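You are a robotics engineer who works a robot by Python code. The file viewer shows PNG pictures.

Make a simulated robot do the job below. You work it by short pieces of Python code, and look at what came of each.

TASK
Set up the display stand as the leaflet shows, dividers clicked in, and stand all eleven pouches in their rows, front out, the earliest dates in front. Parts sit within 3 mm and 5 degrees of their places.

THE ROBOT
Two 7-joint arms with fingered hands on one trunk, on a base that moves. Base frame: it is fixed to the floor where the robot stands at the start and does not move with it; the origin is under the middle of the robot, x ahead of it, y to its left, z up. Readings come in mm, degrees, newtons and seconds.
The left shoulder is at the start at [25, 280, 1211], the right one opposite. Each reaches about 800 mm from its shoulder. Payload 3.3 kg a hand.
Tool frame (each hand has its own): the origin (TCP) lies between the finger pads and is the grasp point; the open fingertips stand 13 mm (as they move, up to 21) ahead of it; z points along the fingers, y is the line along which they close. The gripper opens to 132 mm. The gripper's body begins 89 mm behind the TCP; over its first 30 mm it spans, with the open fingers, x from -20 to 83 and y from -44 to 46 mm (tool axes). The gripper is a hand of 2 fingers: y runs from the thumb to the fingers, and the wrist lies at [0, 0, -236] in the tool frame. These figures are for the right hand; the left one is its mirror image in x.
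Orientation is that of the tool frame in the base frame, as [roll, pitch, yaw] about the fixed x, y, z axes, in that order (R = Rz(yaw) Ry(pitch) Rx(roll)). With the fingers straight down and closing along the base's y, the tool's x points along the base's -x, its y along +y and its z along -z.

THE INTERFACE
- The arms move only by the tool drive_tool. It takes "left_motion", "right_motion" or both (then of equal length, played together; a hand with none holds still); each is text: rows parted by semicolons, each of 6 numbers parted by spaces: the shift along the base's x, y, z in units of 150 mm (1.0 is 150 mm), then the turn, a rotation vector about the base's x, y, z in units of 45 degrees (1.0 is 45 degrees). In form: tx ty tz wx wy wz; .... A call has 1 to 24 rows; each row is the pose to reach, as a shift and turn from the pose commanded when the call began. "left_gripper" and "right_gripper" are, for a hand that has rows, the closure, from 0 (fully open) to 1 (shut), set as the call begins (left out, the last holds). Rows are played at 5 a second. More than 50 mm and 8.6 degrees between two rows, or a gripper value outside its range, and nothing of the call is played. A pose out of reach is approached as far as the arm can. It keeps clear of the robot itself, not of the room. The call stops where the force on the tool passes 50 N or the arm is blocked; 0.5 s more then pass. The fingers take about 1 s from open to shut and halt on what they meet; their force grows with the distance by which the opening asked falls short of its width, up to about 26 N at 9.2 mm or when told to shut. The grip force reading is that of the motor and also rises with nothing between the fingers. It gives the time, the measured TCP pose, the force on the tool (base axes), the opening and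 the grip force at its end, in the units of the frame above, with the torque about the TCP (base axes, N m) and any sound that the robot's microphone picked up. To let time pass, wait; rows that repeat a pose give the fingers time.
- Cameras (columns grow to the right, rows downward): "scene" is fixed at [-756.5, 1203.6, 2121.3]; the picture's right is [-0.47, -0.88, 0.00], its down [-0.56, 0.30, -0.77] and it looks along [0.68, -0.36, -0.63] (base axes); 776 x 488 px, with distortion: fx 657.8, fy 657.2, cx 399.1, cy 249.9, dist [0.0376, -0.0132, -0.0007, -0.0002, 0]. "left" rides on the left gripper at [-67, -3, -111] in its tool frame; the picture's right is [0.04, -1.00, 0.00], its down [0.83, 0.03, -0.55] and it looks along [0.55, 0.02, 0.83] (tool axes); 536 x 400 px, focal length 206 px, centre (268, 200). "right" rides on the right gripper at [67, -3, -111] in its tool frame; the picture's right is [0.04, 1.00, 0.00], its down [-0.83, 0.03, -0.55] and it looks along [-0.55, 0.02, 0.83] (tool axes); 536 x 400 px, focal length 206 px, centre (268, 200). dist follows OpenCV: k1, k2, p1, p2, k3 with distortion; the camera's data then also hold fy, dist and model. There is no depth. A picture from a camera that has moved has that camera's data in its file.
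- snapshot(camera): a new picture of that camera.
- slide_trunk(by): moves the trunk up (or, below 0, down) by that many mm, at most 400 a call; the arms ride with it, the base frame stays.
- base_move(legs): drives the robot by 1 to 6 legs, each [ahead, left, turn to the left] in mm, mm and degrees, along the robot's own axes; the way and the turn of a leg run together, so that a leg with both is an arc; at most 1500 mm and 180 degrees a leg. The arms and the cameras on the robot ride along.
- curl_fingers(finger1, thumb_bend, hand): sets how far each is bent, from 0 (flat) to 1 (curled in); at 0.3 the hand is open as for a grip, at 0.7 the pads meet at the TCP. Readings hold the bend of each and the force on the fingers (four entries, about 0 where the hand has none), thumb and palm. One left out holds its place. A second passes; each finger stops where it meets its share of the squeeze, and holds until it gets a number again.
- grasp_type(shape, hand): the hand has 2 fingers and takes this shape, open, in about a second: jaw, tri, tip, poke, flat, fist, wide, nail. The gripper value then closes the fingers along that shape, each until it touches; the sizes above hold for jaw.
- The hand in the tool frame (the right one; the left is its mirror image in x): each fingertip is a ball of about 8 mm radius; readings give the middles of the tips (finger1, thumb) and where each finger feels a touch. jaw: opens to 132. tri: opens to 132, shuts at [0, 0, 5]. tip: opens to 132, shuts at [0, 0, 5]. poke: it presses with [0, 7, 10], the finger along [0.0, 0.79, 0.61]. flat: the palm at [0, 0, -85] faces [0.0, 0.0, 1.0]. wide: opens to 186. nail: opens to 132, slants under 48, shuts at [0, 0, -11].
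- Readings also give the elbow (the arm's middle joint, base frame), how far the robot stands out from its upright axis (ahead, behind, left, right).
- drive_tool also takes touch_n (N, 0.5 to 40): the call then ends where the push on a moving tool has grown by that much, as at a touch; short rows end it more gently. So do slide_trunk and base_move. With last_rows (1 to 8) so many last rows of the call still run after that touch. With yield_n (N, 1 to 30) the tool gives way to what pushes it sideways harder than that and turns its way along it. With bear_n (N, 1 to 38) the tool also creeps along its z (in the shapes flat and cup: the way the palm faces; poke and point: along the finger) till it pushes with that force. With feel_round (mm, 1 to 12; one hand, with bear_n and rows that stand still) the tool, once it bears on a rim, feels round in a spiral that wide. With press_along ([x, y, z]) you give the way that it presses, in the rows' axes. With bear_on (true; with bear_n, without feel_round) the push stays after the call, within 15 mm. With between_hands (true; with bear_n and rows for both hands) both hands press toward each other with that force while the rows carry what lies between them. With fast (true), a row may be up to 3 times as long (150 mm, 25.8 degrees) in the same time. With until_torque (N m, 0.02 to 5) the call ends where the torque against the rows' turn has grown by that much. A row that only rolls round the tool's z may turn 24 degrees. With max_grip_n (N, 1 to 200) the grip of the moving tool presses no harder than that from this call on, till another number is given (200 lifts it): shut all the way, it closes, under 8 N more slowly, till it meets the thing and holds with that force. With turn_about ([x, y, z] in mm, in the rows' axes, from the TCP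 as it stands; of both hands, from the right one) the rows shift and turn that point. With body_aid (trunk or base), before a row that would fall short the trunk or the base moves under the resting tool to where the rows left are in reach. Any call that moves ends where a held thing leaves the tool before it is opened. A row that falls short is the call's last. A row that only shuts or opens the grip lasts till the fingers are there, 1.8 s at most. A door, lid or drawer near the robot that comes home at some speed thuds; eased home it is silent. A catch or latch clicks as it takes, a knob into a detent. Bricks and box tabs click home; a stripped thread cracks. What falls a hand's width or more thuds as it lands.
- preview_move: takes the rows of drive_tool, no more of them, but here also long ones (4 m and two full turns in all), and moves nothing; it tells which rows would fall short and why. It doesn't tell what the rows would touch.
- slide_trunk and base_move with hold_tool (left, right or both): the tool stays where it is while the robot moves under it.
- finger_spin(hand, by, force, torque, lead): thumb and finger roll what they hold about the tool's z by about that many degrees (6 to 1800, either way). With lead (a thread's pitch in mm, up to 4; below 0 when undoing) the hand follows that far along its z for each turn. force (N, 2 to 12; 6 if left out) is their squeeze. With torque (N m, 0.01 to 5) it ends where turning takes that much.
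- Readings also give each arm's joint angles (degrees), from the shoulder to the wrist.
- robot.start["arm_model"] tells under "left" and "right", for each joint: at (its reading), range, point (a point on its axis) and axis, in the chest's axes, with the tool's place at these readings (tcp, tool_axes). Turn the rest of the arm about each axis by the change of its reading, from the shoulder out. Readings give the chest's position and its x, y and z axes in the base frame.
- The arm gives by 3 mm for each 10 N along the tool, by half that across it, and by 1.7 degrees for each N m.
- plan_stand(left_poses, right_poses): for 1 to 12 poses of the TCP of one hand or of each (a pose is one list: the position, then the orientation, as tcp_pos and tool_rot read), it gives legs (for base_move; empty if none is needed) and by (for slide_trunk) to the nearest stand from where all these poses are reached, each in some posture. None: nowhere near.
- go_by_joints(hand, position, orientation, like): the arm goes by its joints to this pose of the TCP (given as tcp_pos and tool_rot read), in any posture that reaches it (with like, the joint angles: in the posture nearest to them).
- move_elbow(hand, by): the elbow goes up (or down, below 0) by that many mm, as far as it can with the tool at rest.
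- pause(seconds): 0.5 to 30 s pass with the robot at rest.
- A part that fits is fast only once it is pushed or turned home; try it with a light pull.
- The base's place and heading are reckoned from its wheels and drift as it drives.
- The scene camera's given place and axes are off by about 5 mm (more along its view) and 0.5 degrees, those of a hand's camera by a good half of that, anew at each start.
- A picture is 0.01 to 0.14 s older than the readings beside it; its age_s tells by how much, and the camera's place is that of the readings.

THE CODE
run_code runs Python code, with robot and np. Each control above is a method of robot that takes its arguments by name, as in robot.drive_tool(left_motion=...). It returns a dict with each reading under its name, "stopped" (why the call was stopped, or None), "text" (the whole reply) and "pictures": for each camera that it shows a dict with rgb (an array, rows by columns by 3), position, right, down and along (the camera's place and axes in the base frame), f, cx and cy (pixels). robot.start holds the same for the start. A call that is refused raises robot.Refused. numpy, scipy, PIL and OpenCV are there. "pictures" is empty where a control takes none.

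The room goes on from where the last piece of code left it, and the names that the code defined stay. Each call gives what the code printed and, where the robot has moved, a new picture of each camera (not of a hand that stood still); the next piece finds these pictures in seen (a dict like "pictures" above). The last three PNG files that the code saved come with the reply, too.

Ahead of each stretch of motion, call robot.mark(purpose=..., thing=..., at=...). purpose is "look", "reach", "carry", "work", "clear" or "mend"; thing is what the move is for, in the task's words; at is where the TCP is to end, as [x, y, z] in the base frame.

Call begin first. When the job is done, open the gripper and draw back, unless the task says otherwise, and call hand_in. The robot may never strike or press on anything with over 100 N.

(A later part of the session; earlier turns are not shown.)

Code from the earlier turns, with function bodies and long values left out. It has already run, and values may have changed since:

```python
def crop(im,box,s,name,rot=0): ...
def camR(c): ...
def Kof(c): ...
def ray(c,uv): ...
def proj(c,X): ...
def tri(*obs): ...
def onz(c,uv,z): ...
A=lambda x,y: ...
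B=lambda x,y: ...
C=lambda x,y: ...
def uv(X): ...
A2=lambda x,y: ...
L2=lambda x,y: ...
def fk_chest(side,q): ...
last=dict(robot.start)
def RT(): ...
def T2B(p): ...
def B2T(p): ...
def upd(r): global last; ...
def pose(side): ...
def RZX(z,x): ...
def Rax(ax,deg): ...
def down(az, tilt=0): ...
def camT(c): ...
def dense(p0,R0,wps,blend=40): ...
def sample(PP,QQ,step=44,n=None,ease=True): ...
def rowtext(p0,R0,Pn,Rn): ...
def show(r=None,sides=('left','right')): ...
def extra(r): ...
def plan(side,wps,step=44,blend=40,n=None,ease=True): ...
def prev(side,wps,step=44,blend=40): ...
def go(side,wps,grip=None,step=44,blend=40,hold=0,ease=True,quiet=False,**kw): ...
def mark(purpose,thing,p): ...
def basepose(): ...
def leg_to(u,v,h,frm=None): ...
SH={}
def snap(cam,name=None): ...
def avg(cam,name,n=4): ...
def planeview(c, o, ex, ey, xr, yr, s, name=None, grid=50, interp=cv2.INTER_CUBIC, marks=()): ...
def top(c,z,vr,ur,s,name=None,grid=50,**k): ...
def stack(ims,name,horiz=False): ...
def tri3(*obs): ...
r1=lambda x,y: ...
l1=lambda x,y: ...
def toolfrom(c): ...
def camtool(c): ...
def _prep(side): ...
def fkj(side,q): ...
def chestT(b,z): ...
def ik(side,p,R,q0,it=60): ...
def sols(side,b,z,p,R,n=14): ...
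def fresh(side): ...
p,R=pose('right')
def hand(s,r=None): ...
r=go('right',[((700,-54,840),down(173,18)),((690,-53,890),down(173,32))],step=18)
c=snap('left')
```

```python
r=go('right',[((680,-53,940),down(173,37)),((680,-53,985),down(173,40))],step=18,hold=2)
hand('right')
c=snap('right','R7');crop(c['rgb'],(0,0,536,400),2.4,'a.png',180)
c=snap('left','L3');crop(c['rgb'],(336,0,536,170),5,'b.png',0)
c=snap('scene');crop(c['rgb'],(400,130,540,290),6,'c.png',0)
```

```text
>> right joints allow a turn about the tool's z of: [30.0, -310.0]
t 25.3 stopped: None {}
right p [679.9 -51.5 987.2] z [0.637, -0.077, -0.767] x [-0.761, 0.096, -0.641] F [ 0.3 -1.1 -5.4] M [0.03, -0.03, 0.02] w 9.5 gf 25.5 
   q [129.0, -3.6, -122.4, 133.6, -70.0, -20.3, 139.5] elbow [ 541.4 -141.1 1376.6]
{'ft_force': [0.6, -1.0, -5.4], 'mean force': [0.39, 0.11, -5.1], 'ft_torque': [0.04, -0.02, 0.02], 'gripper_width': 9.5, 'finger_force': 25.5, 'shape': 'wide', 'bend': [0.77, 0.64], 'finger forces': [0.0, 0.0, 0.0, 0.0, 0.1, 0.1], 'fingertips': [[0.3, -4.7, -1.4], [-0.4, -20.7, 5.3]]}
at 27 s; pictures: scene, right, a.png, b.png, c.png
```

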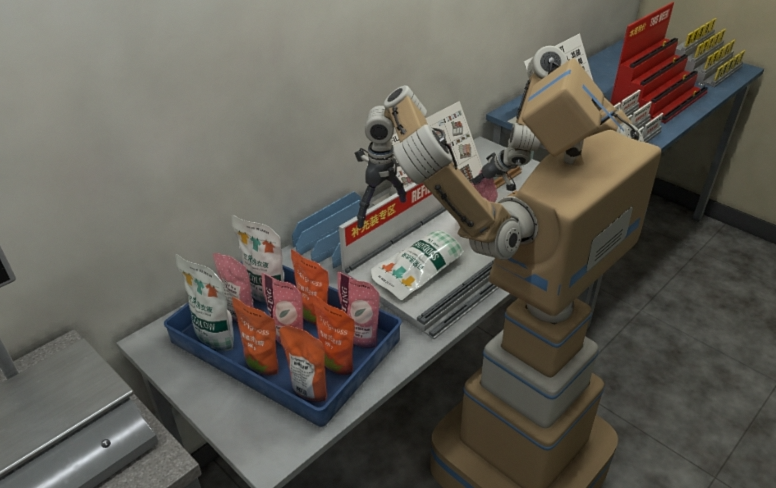

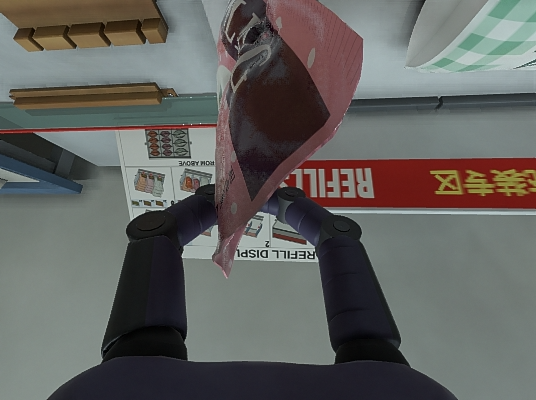

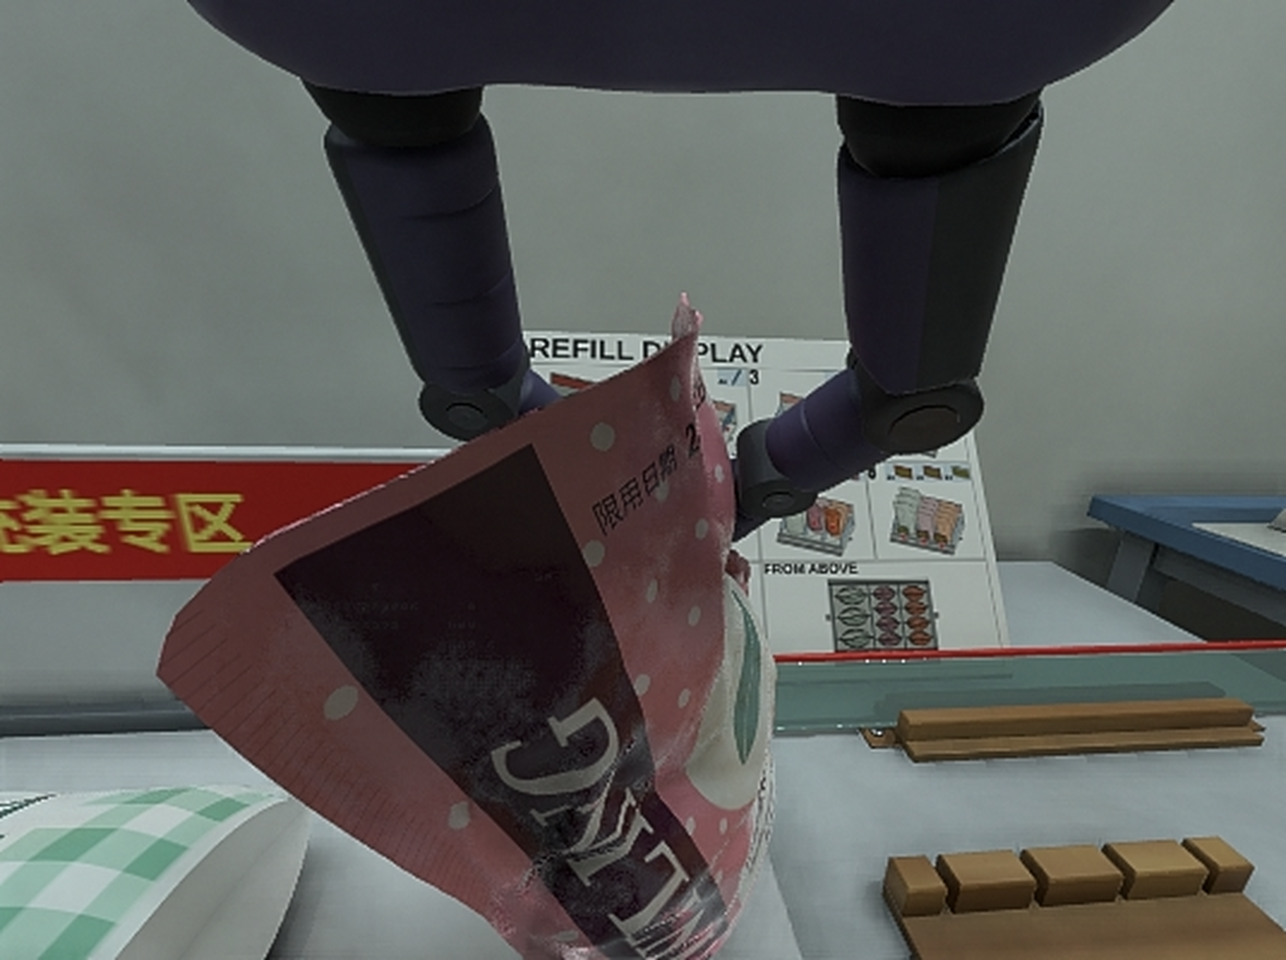

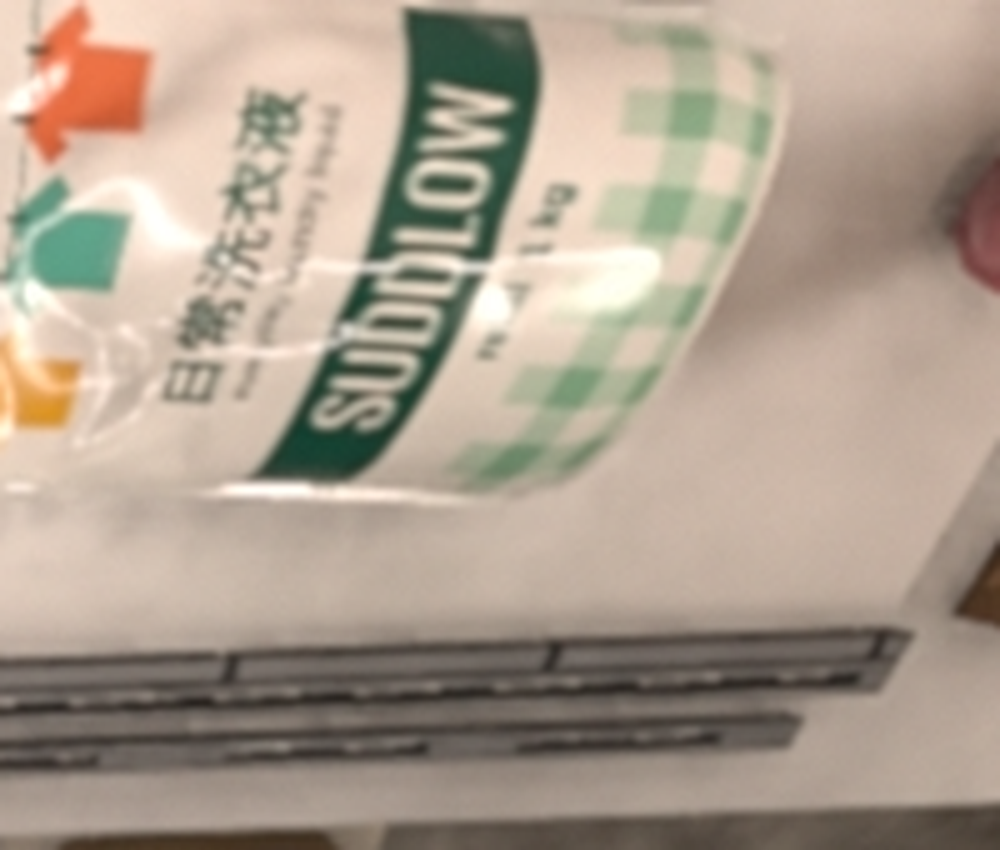

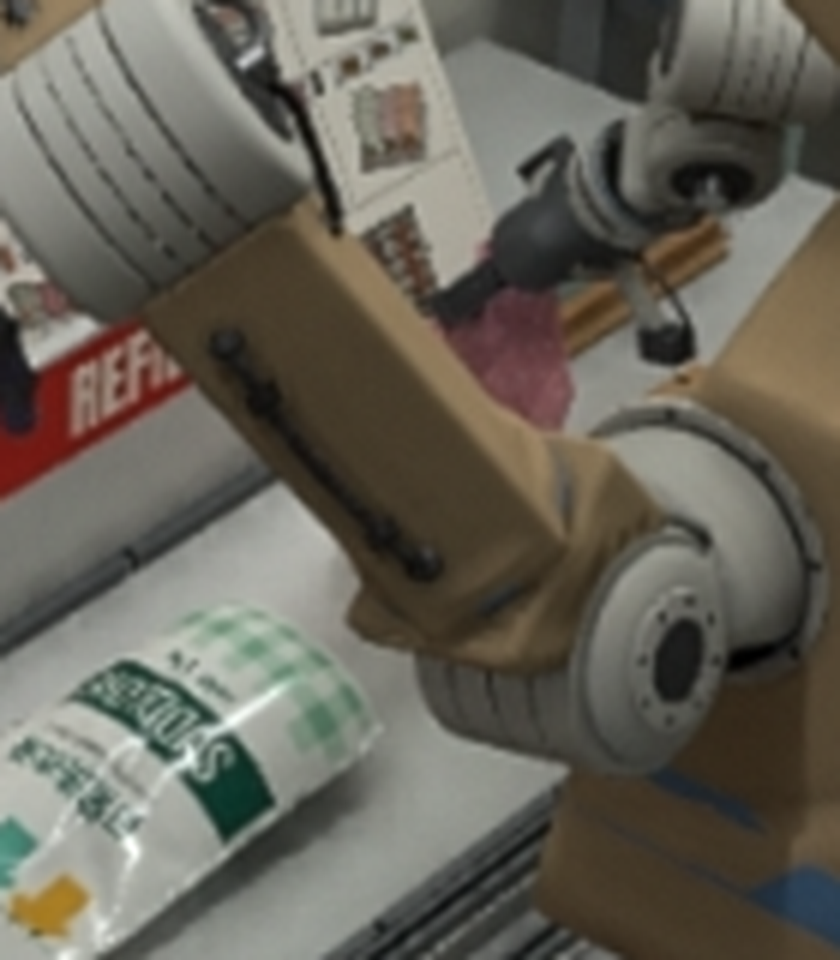

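```python
mark('carry','pink pouch off the stand',(626,-250,960))
r=go('right',[((660,-130,1005),down(175,30)),((626,-250,995),down(178,14))],step=30,hold=2)
hand('right')
c=snap('right','R8');crop(c['rgb'],(0,0,536,400),2.4,'a.png',180)
c=snap('scene');crop(c['rgb'],(420,110,580,290),6,'c.png',0)
```

```text
>> right joints allow a turn about the tool's z of: [90.0, -240.0]
t 30.0 stopped: None {}
right p [ 625.9 -251.5  992.5] z [0.24, -0.01, -0.971] x [-0.97, 0.039, -0.24] F [-0.2 -0.  -4.9] M [0.03, 0.01, 0.0] w 9.4 gf 26.4 
   q [138.0, 55.5, -128.5, 134.3, -70.6, 5.2, 75.3] elbow [ 442.6 -412.2 1332.5]
{'ft_force': [-0.2, -0.1, -4.9], 'mean force': [-0.23, -0.08, -4.85], 'ft_torque': [0.02, 0.02, 0.0], 'gripper_width': 9.4, 'finger_force': 26.4, 'shape': 'wide', 'bend': [0.78, 0.64], 'finger forces': [0.1, 0.0, 0.0, 0.1, 0.1, 0.0], 'fingertips': [[-0.4, -7.4, -4.0], [-0.3, -20.8, 6.9]]}
at 31 s; pictures: scene, right, a.png, c.png
```

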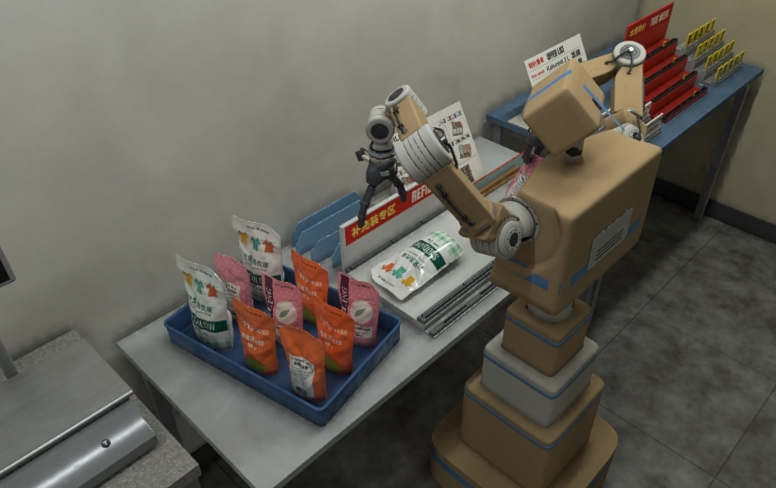

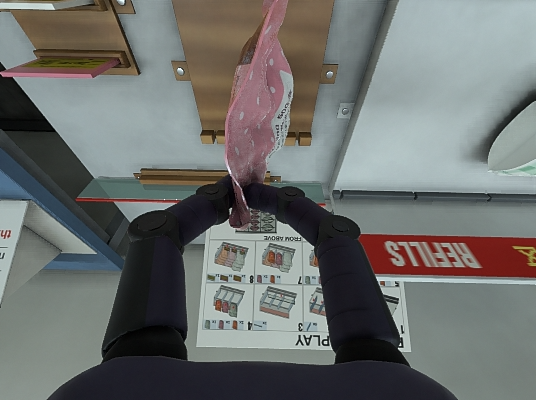

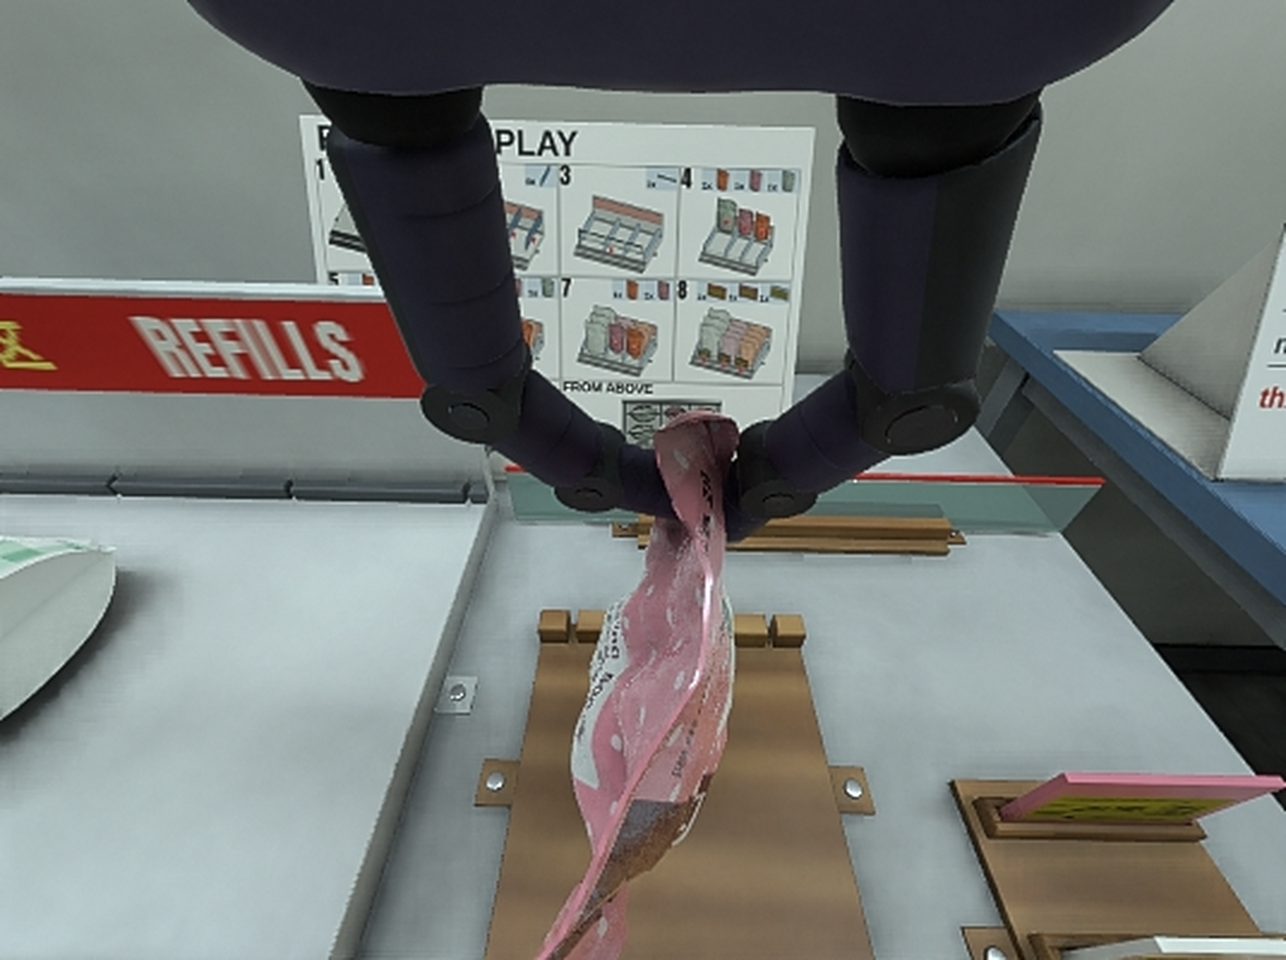

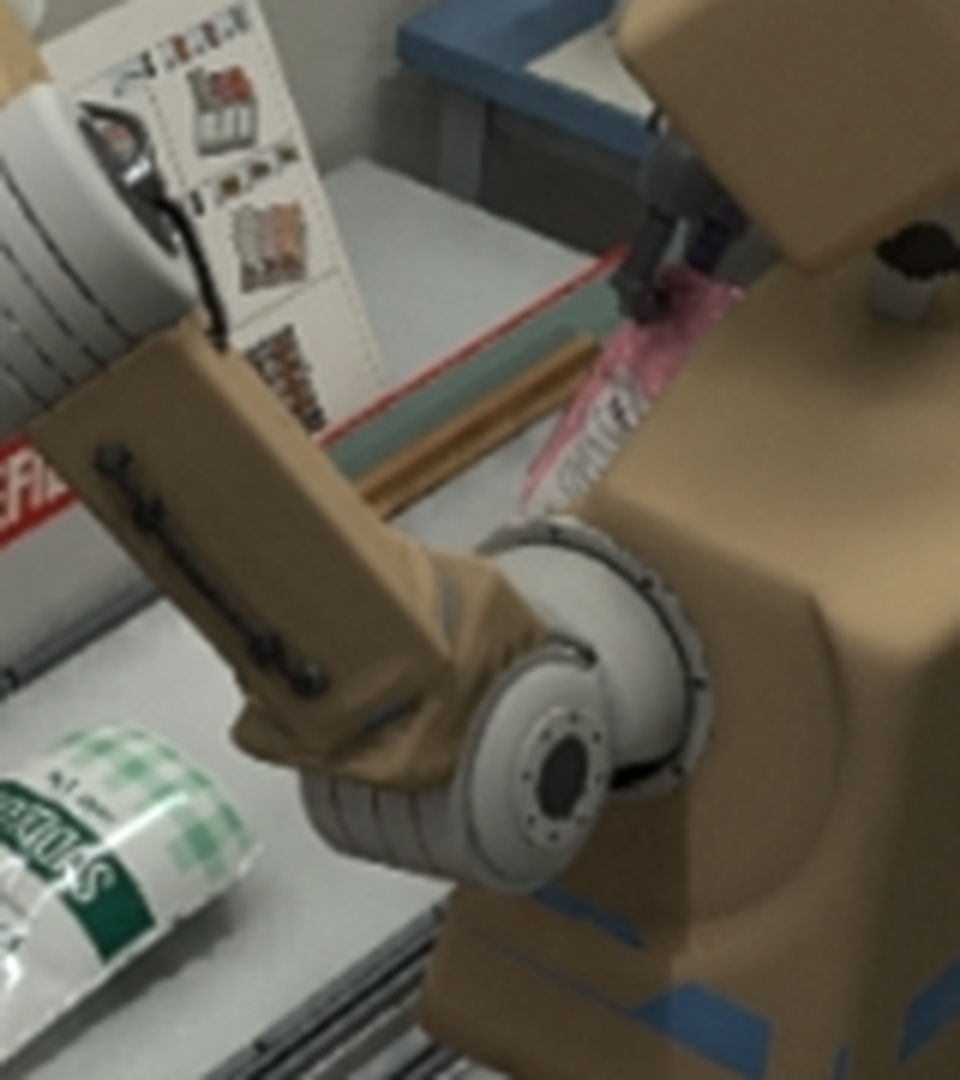

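```python
S3=avg('scene','S3')
# correct the scene camera against points measured with the hand cameras
pairs=[((537,380,802),A(362,952)),((528,-127,802),A(775,645)),((827,380,802),A(66,762)),((826,-121,802),A(482,497)),((531,182.8,802),A(535,818)),((528.6,37.7,802),A(655,727))]
for X,q in pairs: print(proj(S3,X)[0]-np.array(q))
i1=planeview(S3,(0,-262,0),(1,0,0),(0,0,1),(760,480),(1100,740),3,grid=20)
i1.save('a.png')
print(SH['R8']['position'])
```

```text
[-1.7 -6.6]
[ 2.5 -7.7]
[ 2.9 -5.3]
[ 4.5 -6.2]
[ 1.  -5.6]
[ 1.3 -4.9]
[ 534.  -249.2 1083.9]
at 34 s; pictures: a.png
```

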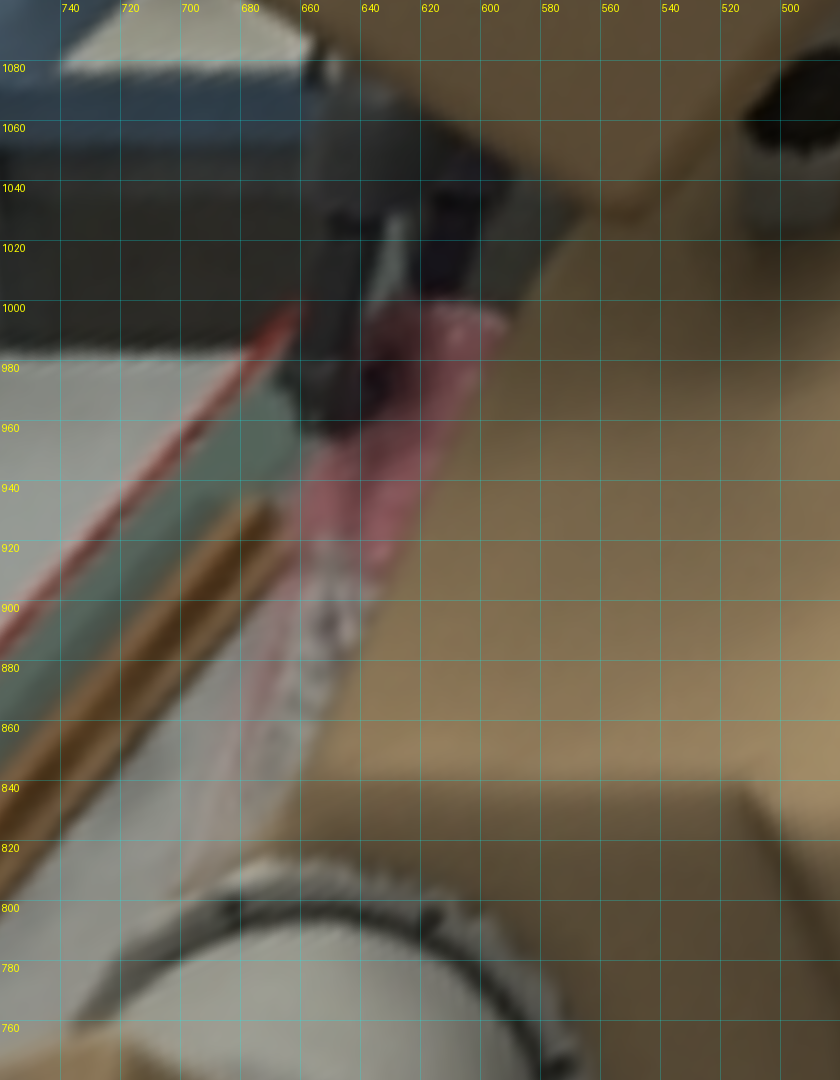

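```python
c=snap('right','R9');crop(c['rgb'],(0,0,536,400),2.4,'a.png',180)
c=snap('scene');crop(c['rgb'],(420,110,580,290),6,'c.png',0)
```

```text
at 37 s; pictures: a.png, c.png
```

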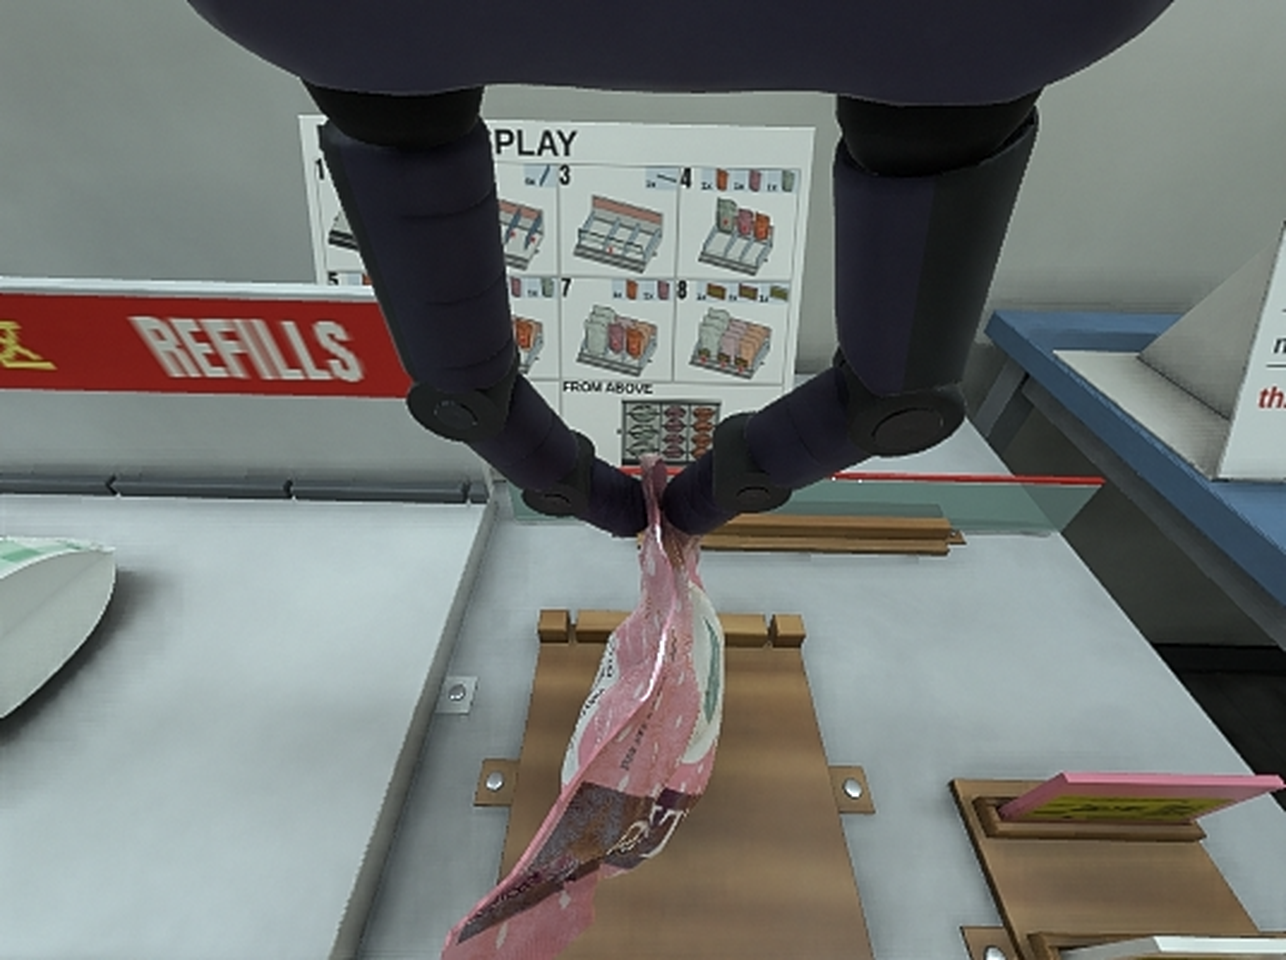

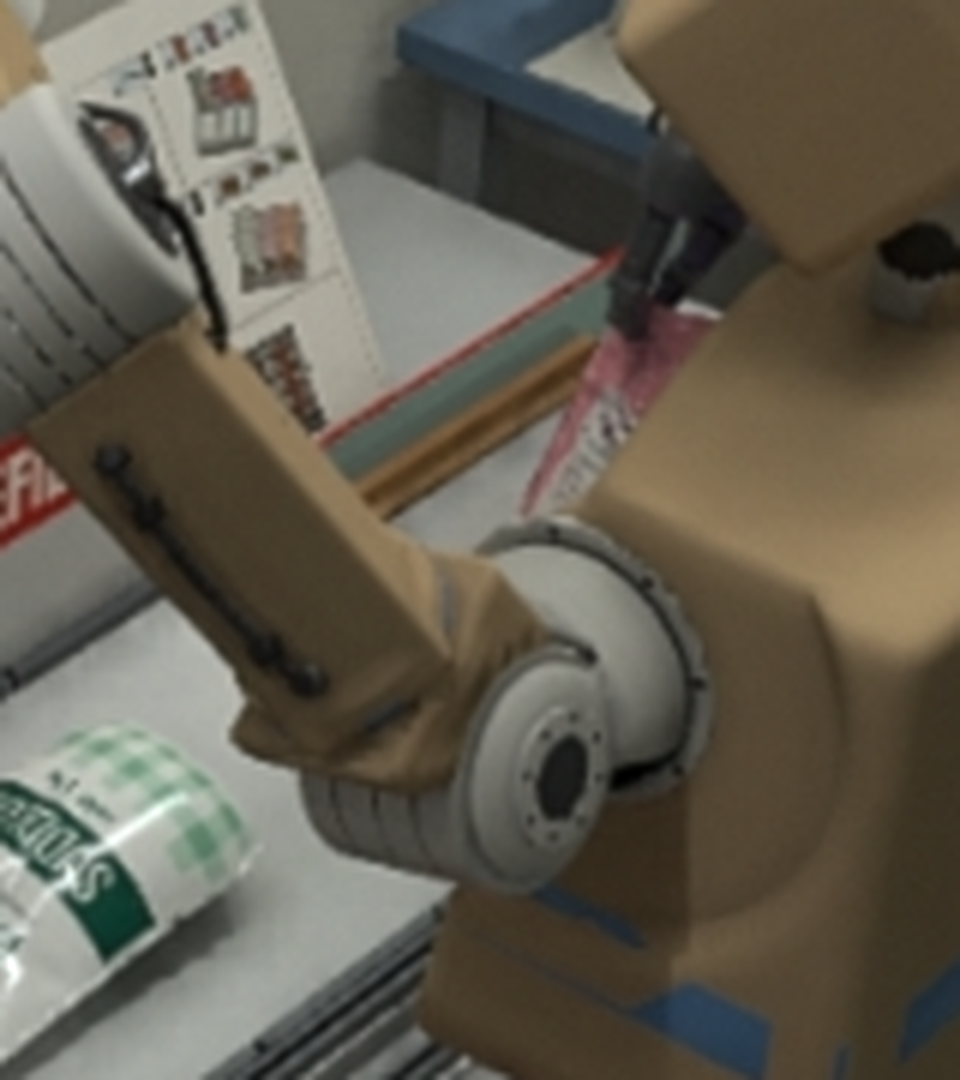

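```python
r=upd(robot.pause(seconds=0.5));hand('right')
p,R=pose('right');fz=last['right_mean force'][2]
up=3 if fz<-4.3 else 10
r=go('right',[(p+[-10,-3,up],None),(p+[-36,-6,up],down(178,8))],step=14,hold=2,blend=10);print(last['right_mean force'])
p,R=pose('right')
r=go('right',[(p+[0,0,-35],None)],step=4,touch_n=1.8,ease=False)
hand('right')
c=snap('right','R9');crop(c['rgb'],(0,0,536,400),2.4,'a.png',180)
```

```text
{'ft_force': [-0.1, -0.7, -5.1], 'mean force': [-0.15, -0.24, -5.0], 'ft_torque': [-0.02, -0.04, -0.01], 'gripper_width': 52.2, 'finger_force': 25.8, 'shape': 'wide', 'bend': [0.63, 0.9], 'finger forces': [0.0, 0.0, 0.0, 0.1, 0.0, 0.0], 'fingertips': [[0.4, 17.6, 9.3], [0.1, 13.7, -16.0]]}
  >> right joints allow a turn about the tool's z of: [90.0, -240.0]
t 41.2 stopped: None {}
right p [ 588.6 -257.5  997.1] z [0.134, 0.001, -0.991] x [-0.99, 0.035, -0.134] F [ 0.4 -0.3 -4.9] M [-0.06, 0.01, -0.03] w 52.2 gf 25.4 
   q [141.0, 58.5, -128.1, 136.6, -74.4, 13.2, 74.5] elbow [ 426.8 -422.7 1329.9]
[-0.11, -0.21, -5.35]
  >> right joints allow a turn about the tool's z of: [90.0, -240.0]
  >> stopped in row 9 (right hand): the force on the tool changed by as much as was asked; the commanded pose now lies on the row's line, as far along as the tool got
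t 44.0 stopped: stopped in row 9 (right hand): the force on the tool changed by as much as was asked; the commanded pose now lies on the row's line, as far along as the tool got {}
right p [ 588.4 -256.3  963.7] z [0.138, 0.0, -0.99] x [-0.99, 0.036, -0.137] F [-0.5 -0.5 -2.8] M [-0.05, 0.02, 0.01] w 0.0 gf 25.8 
   q [135.5, 58.2, -131.3, 136.6, -70.4, 5.8, 74.3] elbow [ 439.9 -420.1 1317.3]
{'ft_force': [-0.3, -0.6, -2.8], 'ft_torque': [-0.05, 0.0, 0.01], 'gripper_width': 0.0, 'finger_force': 25.8, 'shape': 'wide', 'bend': [0.62, 0.89], 'finger forces': [0.0, 0.0, 0.0, 0.0, 0.1, 0.0], 'fingertips': [[0.4, 17.6, 9.3], [0.0, 14.9, -16.2]]}
at 44 s; pictures: scene, right, a.png
```

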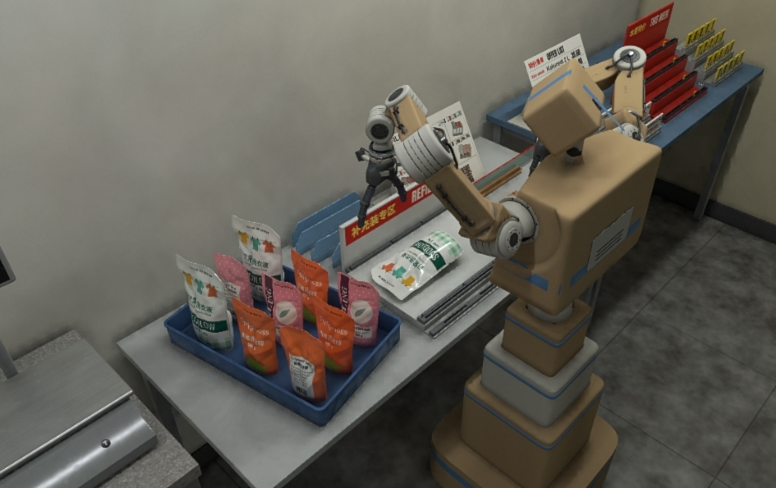

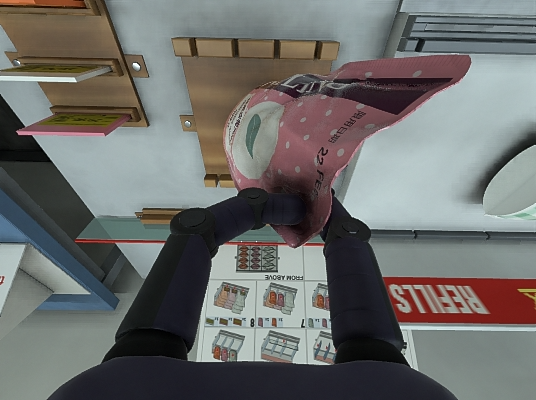

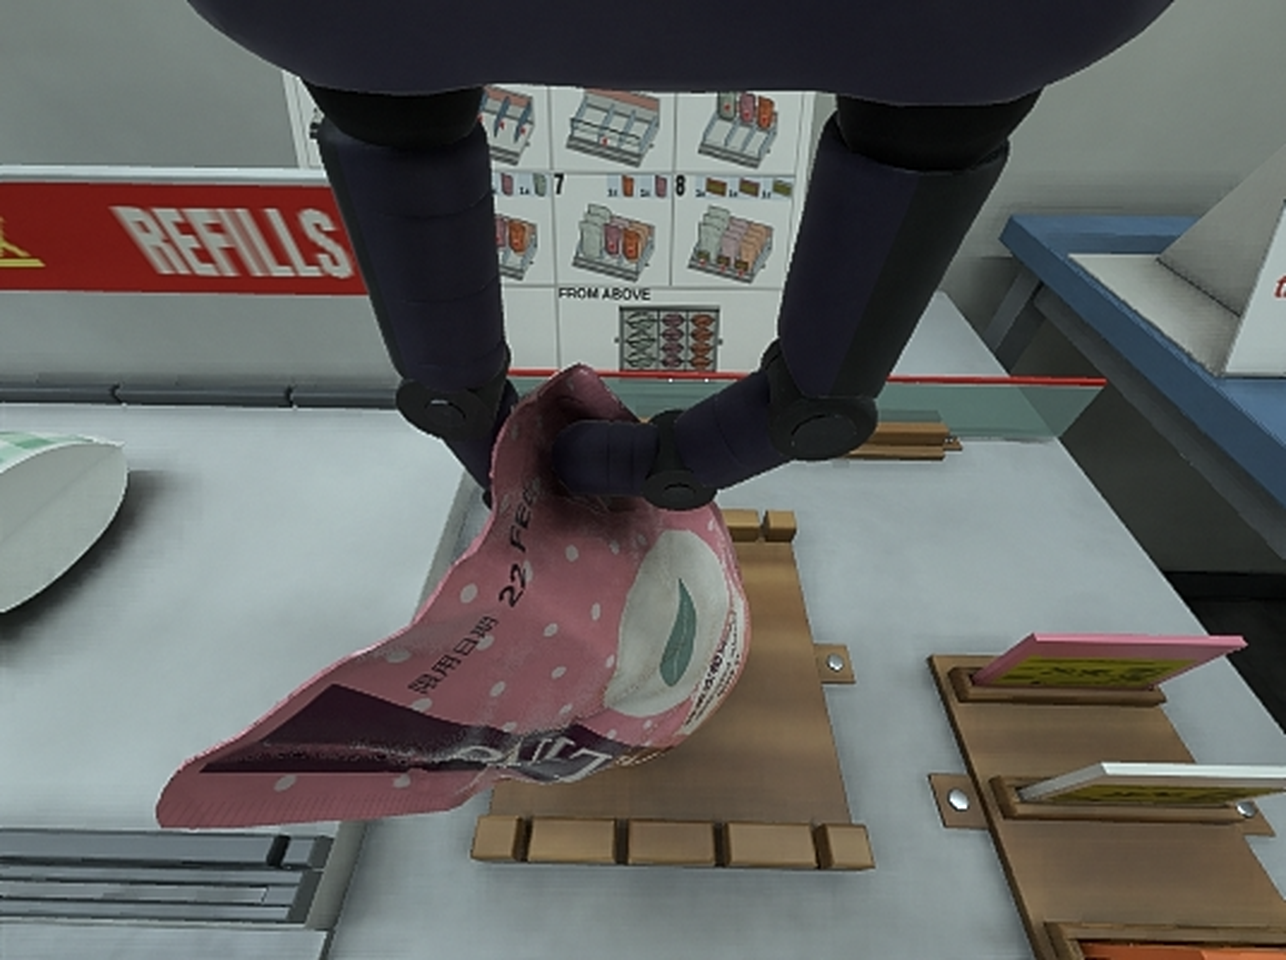

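```python
c=SH['R9'];print(c['position'])
stack([top(c,z,(-130,-380),(760,480),2.6,grid=20) for z in (773,850)],'a.png',True)
```

```text
[ 506.4 -257.8 1064.2]
at 44 s; pictures: a.png
```

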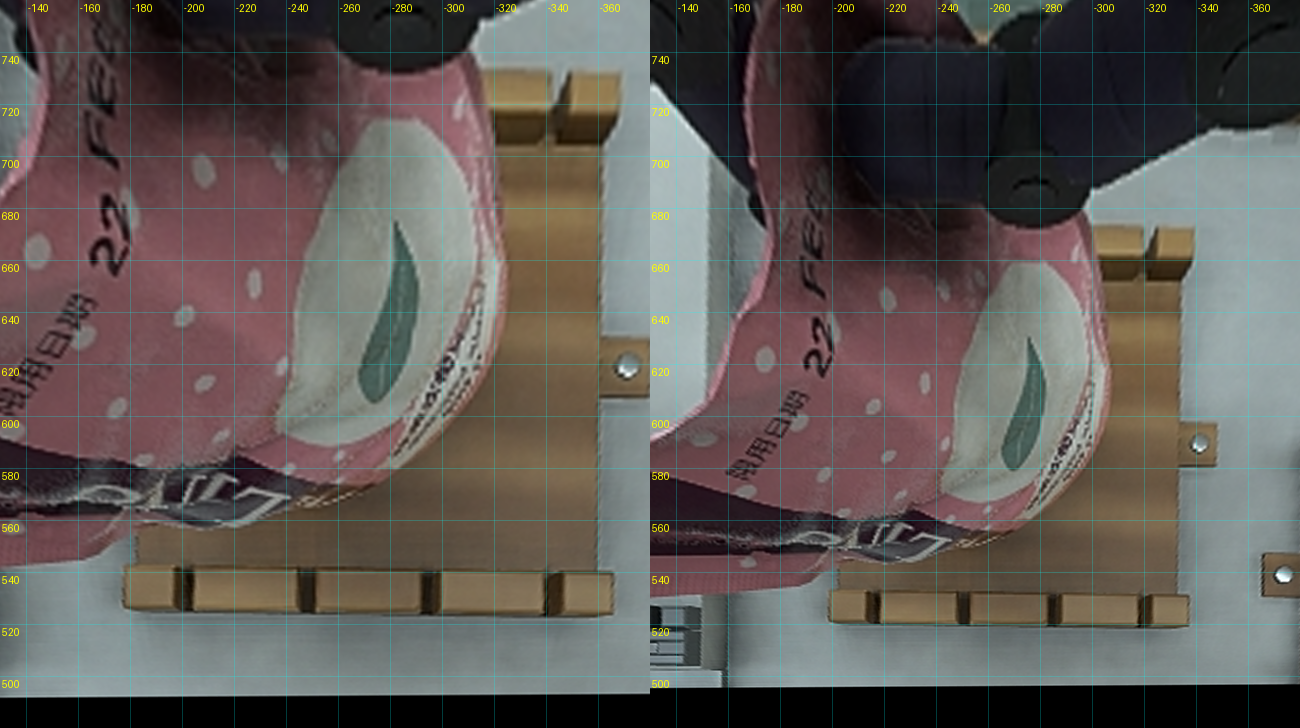

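```python
p,R=pose('right')
r=go('right',[(p+[38,-24,-9],None)],step=8,hold=3)
hand('right')
c=snap('right','R10')
stack([top(c,z,(-130,-380),(760,480),2.6,grid=20) for z in (773,850)],'a.png',True)
```

```text
>> right joints allow a turn about the tool's z of: [110.0, -230.0]
t 47.4 stopped: None {}
right p [ 626.9 -280.8  953.3] z [0.145, 0.002, -0.99] x [-0.989, 0.036, -0.144] F [ 0.6  0.5 -1.9] M [0.02, -0.01, -0.05] w 0.0 gf 25.6 
   q [129.7, 59.4, -129.3, 124.7, -71.0, 5.0, 62.7] elbow [ 443.2 -426.3 1301.1]
{'ft_force': [0.4, 0.7, -1.9], 'mean force': [0.18, -0.11, -1.75], 'ft_torque': [0.02, 0.0, -0.05], 'gripper_width': 0.0, 'finger_force': 25.6, 'shape': 'wide', 'bend': [0.62, 0.88], 'finger forces': [0.0, 0.0, 0.0, 0.1, 0.1, 0.1], 'fingertips': [[0.4, 17.6, 9.3], [-0.6, 14.4, -15.8]]}
at 47 s; pictures: scene, right, a.png
```

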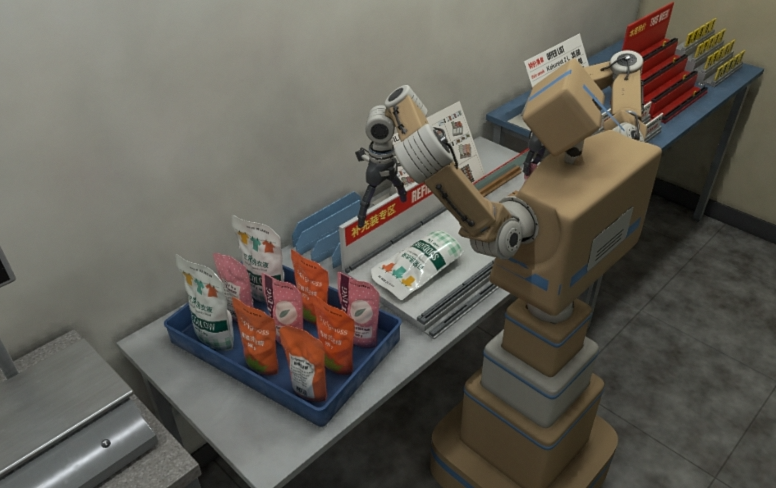

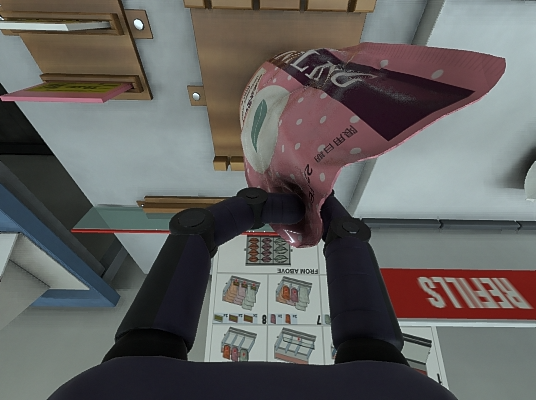

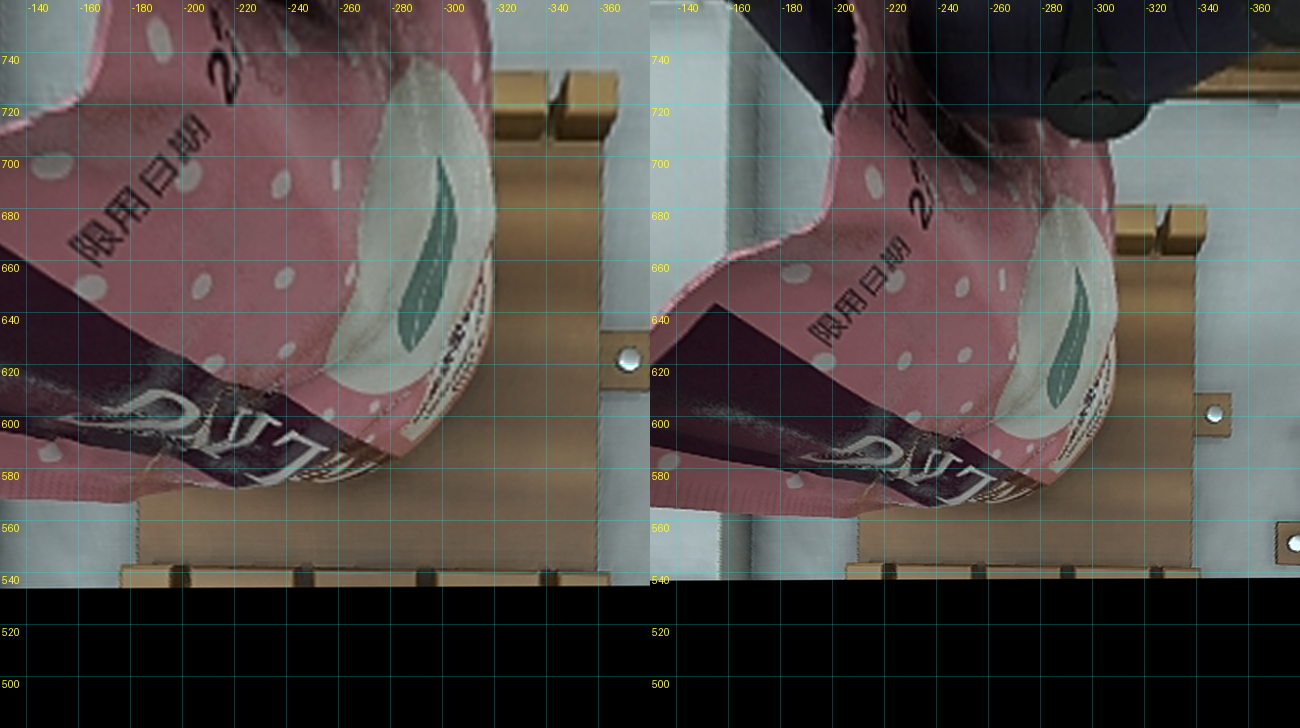

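```python
p,R=pose('right')
r=go('right',[(p+[18,-6,-7],None)],step=8,hold=3)
print(last['right_mean force'])
if last['right_mean force'][2]<-0.9:
    p,R=pose('right');r=go('right',[(p+[0,0,-6],None)],step=8,hold=3);print(last['right_mean force'])
mark('clear','pink pouch',pose('right')[0])
p,R=pose('right')
r=go('right',[(p,None)],grip=0.68,hold=4)
hand('right')
c=snap('right','R11');crop(c['rgb'],(0,0,536,400),2.4,'a.png',180)
```

```text
>> right joints allow a turn about the tool's z of: [110.0, -230.0]
t 48.7 stopped: None {}
right p [ 644.1 -285.9  946.4] z [0.145, 0.002, -0.99] x [-0.989, 0.036, -0.144] F [-0.2 -0.9  0.1] M [-0.0, 0.02, 0.0] w 0.0 gf 26.3 
   q [127.1, 57.8, -129.4, 119.4, -69.4, 5.0, 59.1] elbow [ 451.2 -420.3 1299.4]
[0.44, -0.08, -0.08]
  >> right joints allow a turn about the tool's z of: [110.0, -230.0]
t 50.7 stopped: None {}
right p [ 644.3 -286.   946.6] z [0.146, 0.0, -0.989] x [-0.989, 0.035, -0.146] F [0.2 0.  1.5] M [-0.07, 0.02, -0.03] w 58.4 gf 0.0 
   q [127.1, 57.7, -129.4, 119.4, -69.5, 4.9, 59.1] elbow [ 451.2 -420.3 1299.4]
{'ft_force': [0.2, 0.1, 1.5], 'mean force': [-0.1, -0.18, 1.4], 'ft_torque': [-0.07, 0.0, -0.03], 'gripper_width': 58.4, 'finger_force': 0.0, 'shape': 'wide', 'bend': [0.52, 0.52], 'finger forces': [0.0, 0.1, 0.0, 0.0, 0.1, 0.0], 'fingertips': [[-0.1, 36.3, 4.8], [-0.3, -38.4, 5.3]]}
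at 51 s; pictures: scene, right, a.png
```

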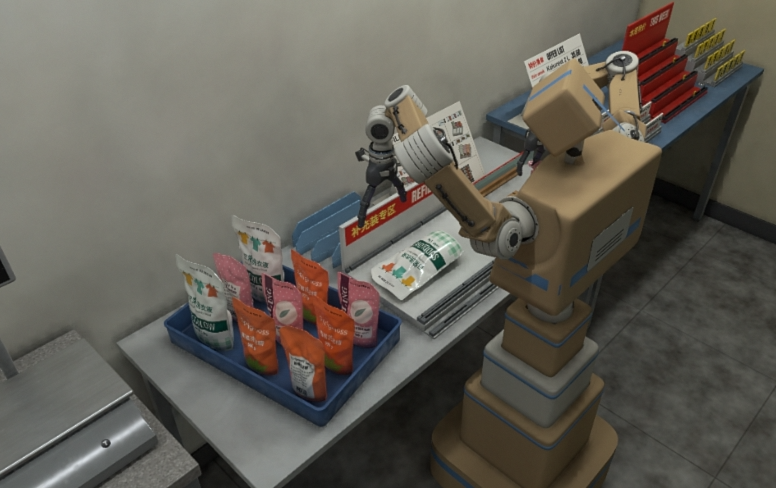

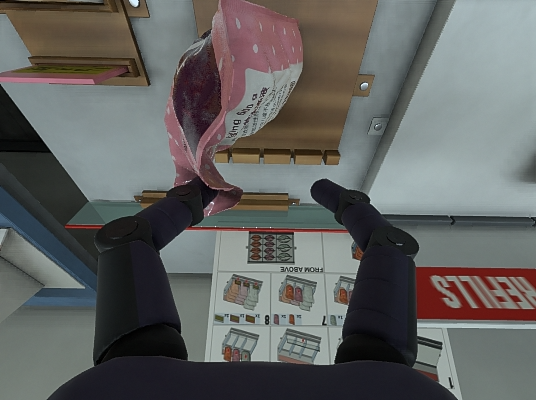

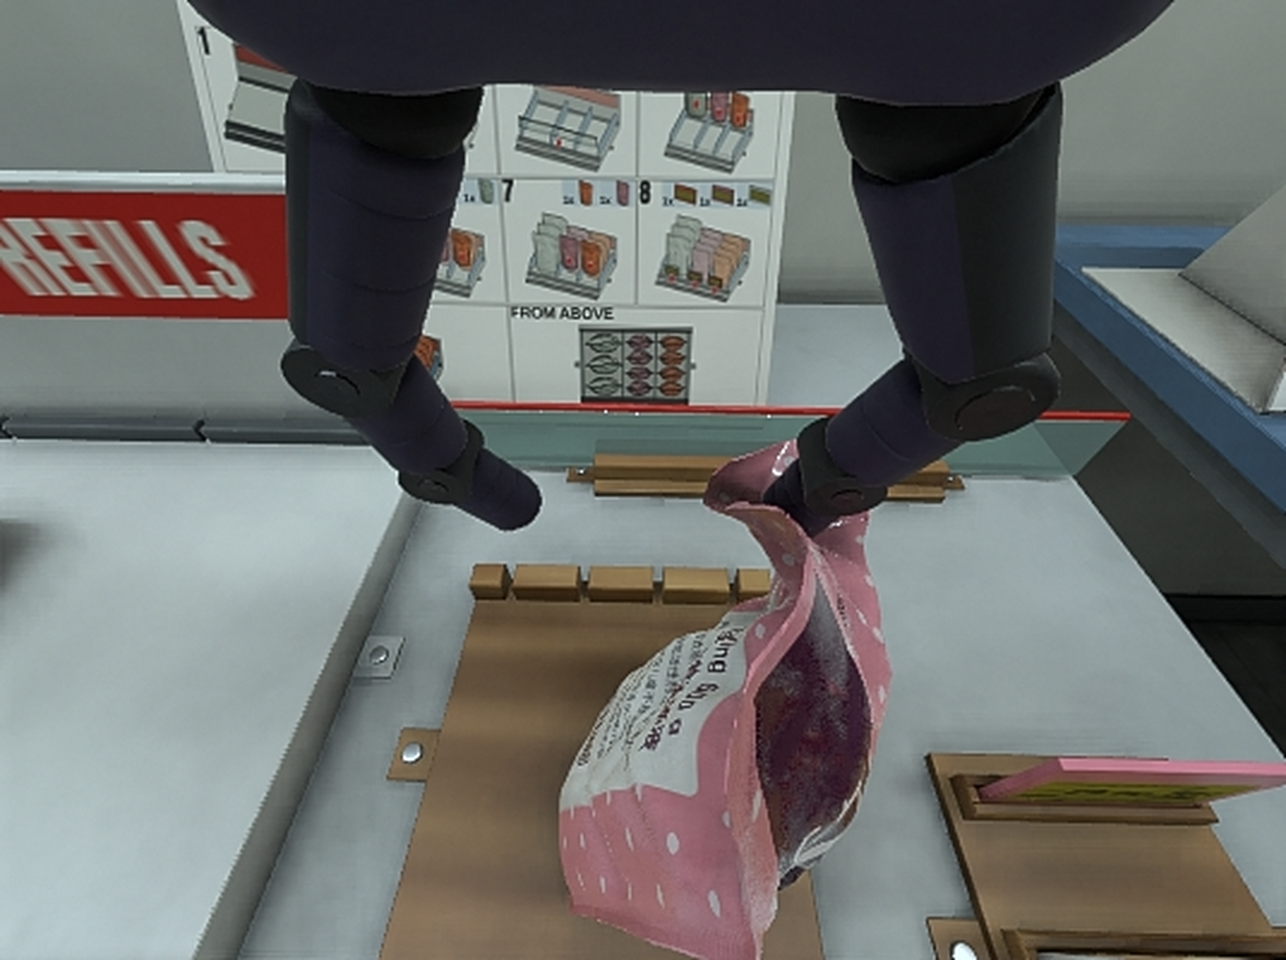

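```python
c=snap('right','R11');print(c['position'])
stack([top(c,z,(-180,-420),(760,530),2.8,grid=20) for z in (776,950)],'a.png',True)
```

```text
[ 561.4 -286.8 1046.4]
at 51 s; pictures: a.png
```

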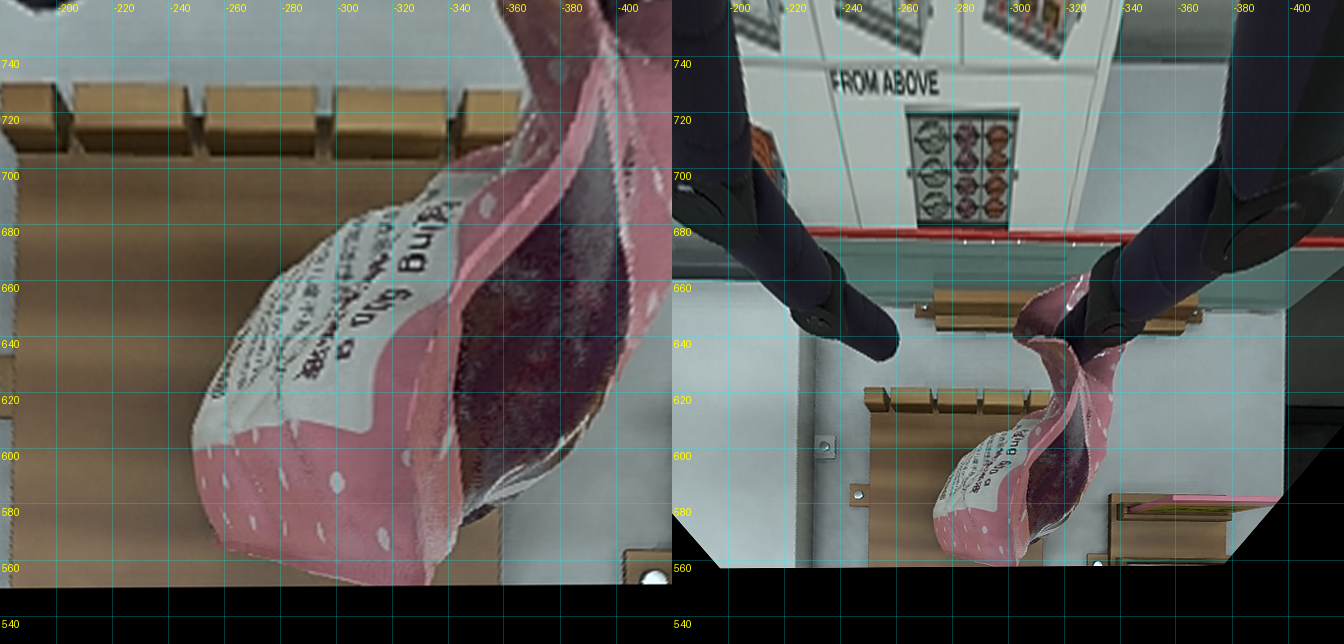

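```python
mark('mend','pink pouch',(640,-248,962))
p,R=pose('right')
r=go('right',[(p+[-3,38,16],None)],step=8,hold=3)
hand('right')
c=snap('right','R12');crop(c['rgb'],(0,0,536,400),2.4,'a.png',180)
```

```text
>> right joints allow a turn about the tool's z of: [100.0, -240.0]
t 52.9 stopped: None {}
right p [ 641.3 -247.1  963.3] z [0.148, -0.002, -0.989] x [-0.988, 0.035, -0.148] F [-0.1  0.3  2.8] M [-0.08, -0.02, -0.03] w 59.0 gf 0.0 
   q [127.4, 52.4, -125.4, 123.5, -70.3, 6.8, 68.7] elbow [ 472.2 -401.5 1312.8]
{'ft_force': [-0.2, 0.3, 2.8], 'mean force': [0.07, 0.15, 2.06], 'ft_torque': [-0.07, -0.04, -0.03], 'gripper_width': 59.0, 'finger_force': 0.0, 'shape': 'wide', 'bend': [0.52, 0.52], 'finger forces': [0.1, 0.0, 0.0, 0.0, 0.0, 0.0], 'fingertips': [[-0.1, 36.3, 4.8], [0.3, -39.7, 5.0]]}
at 53 s; pictures: scene, right, a.png
```

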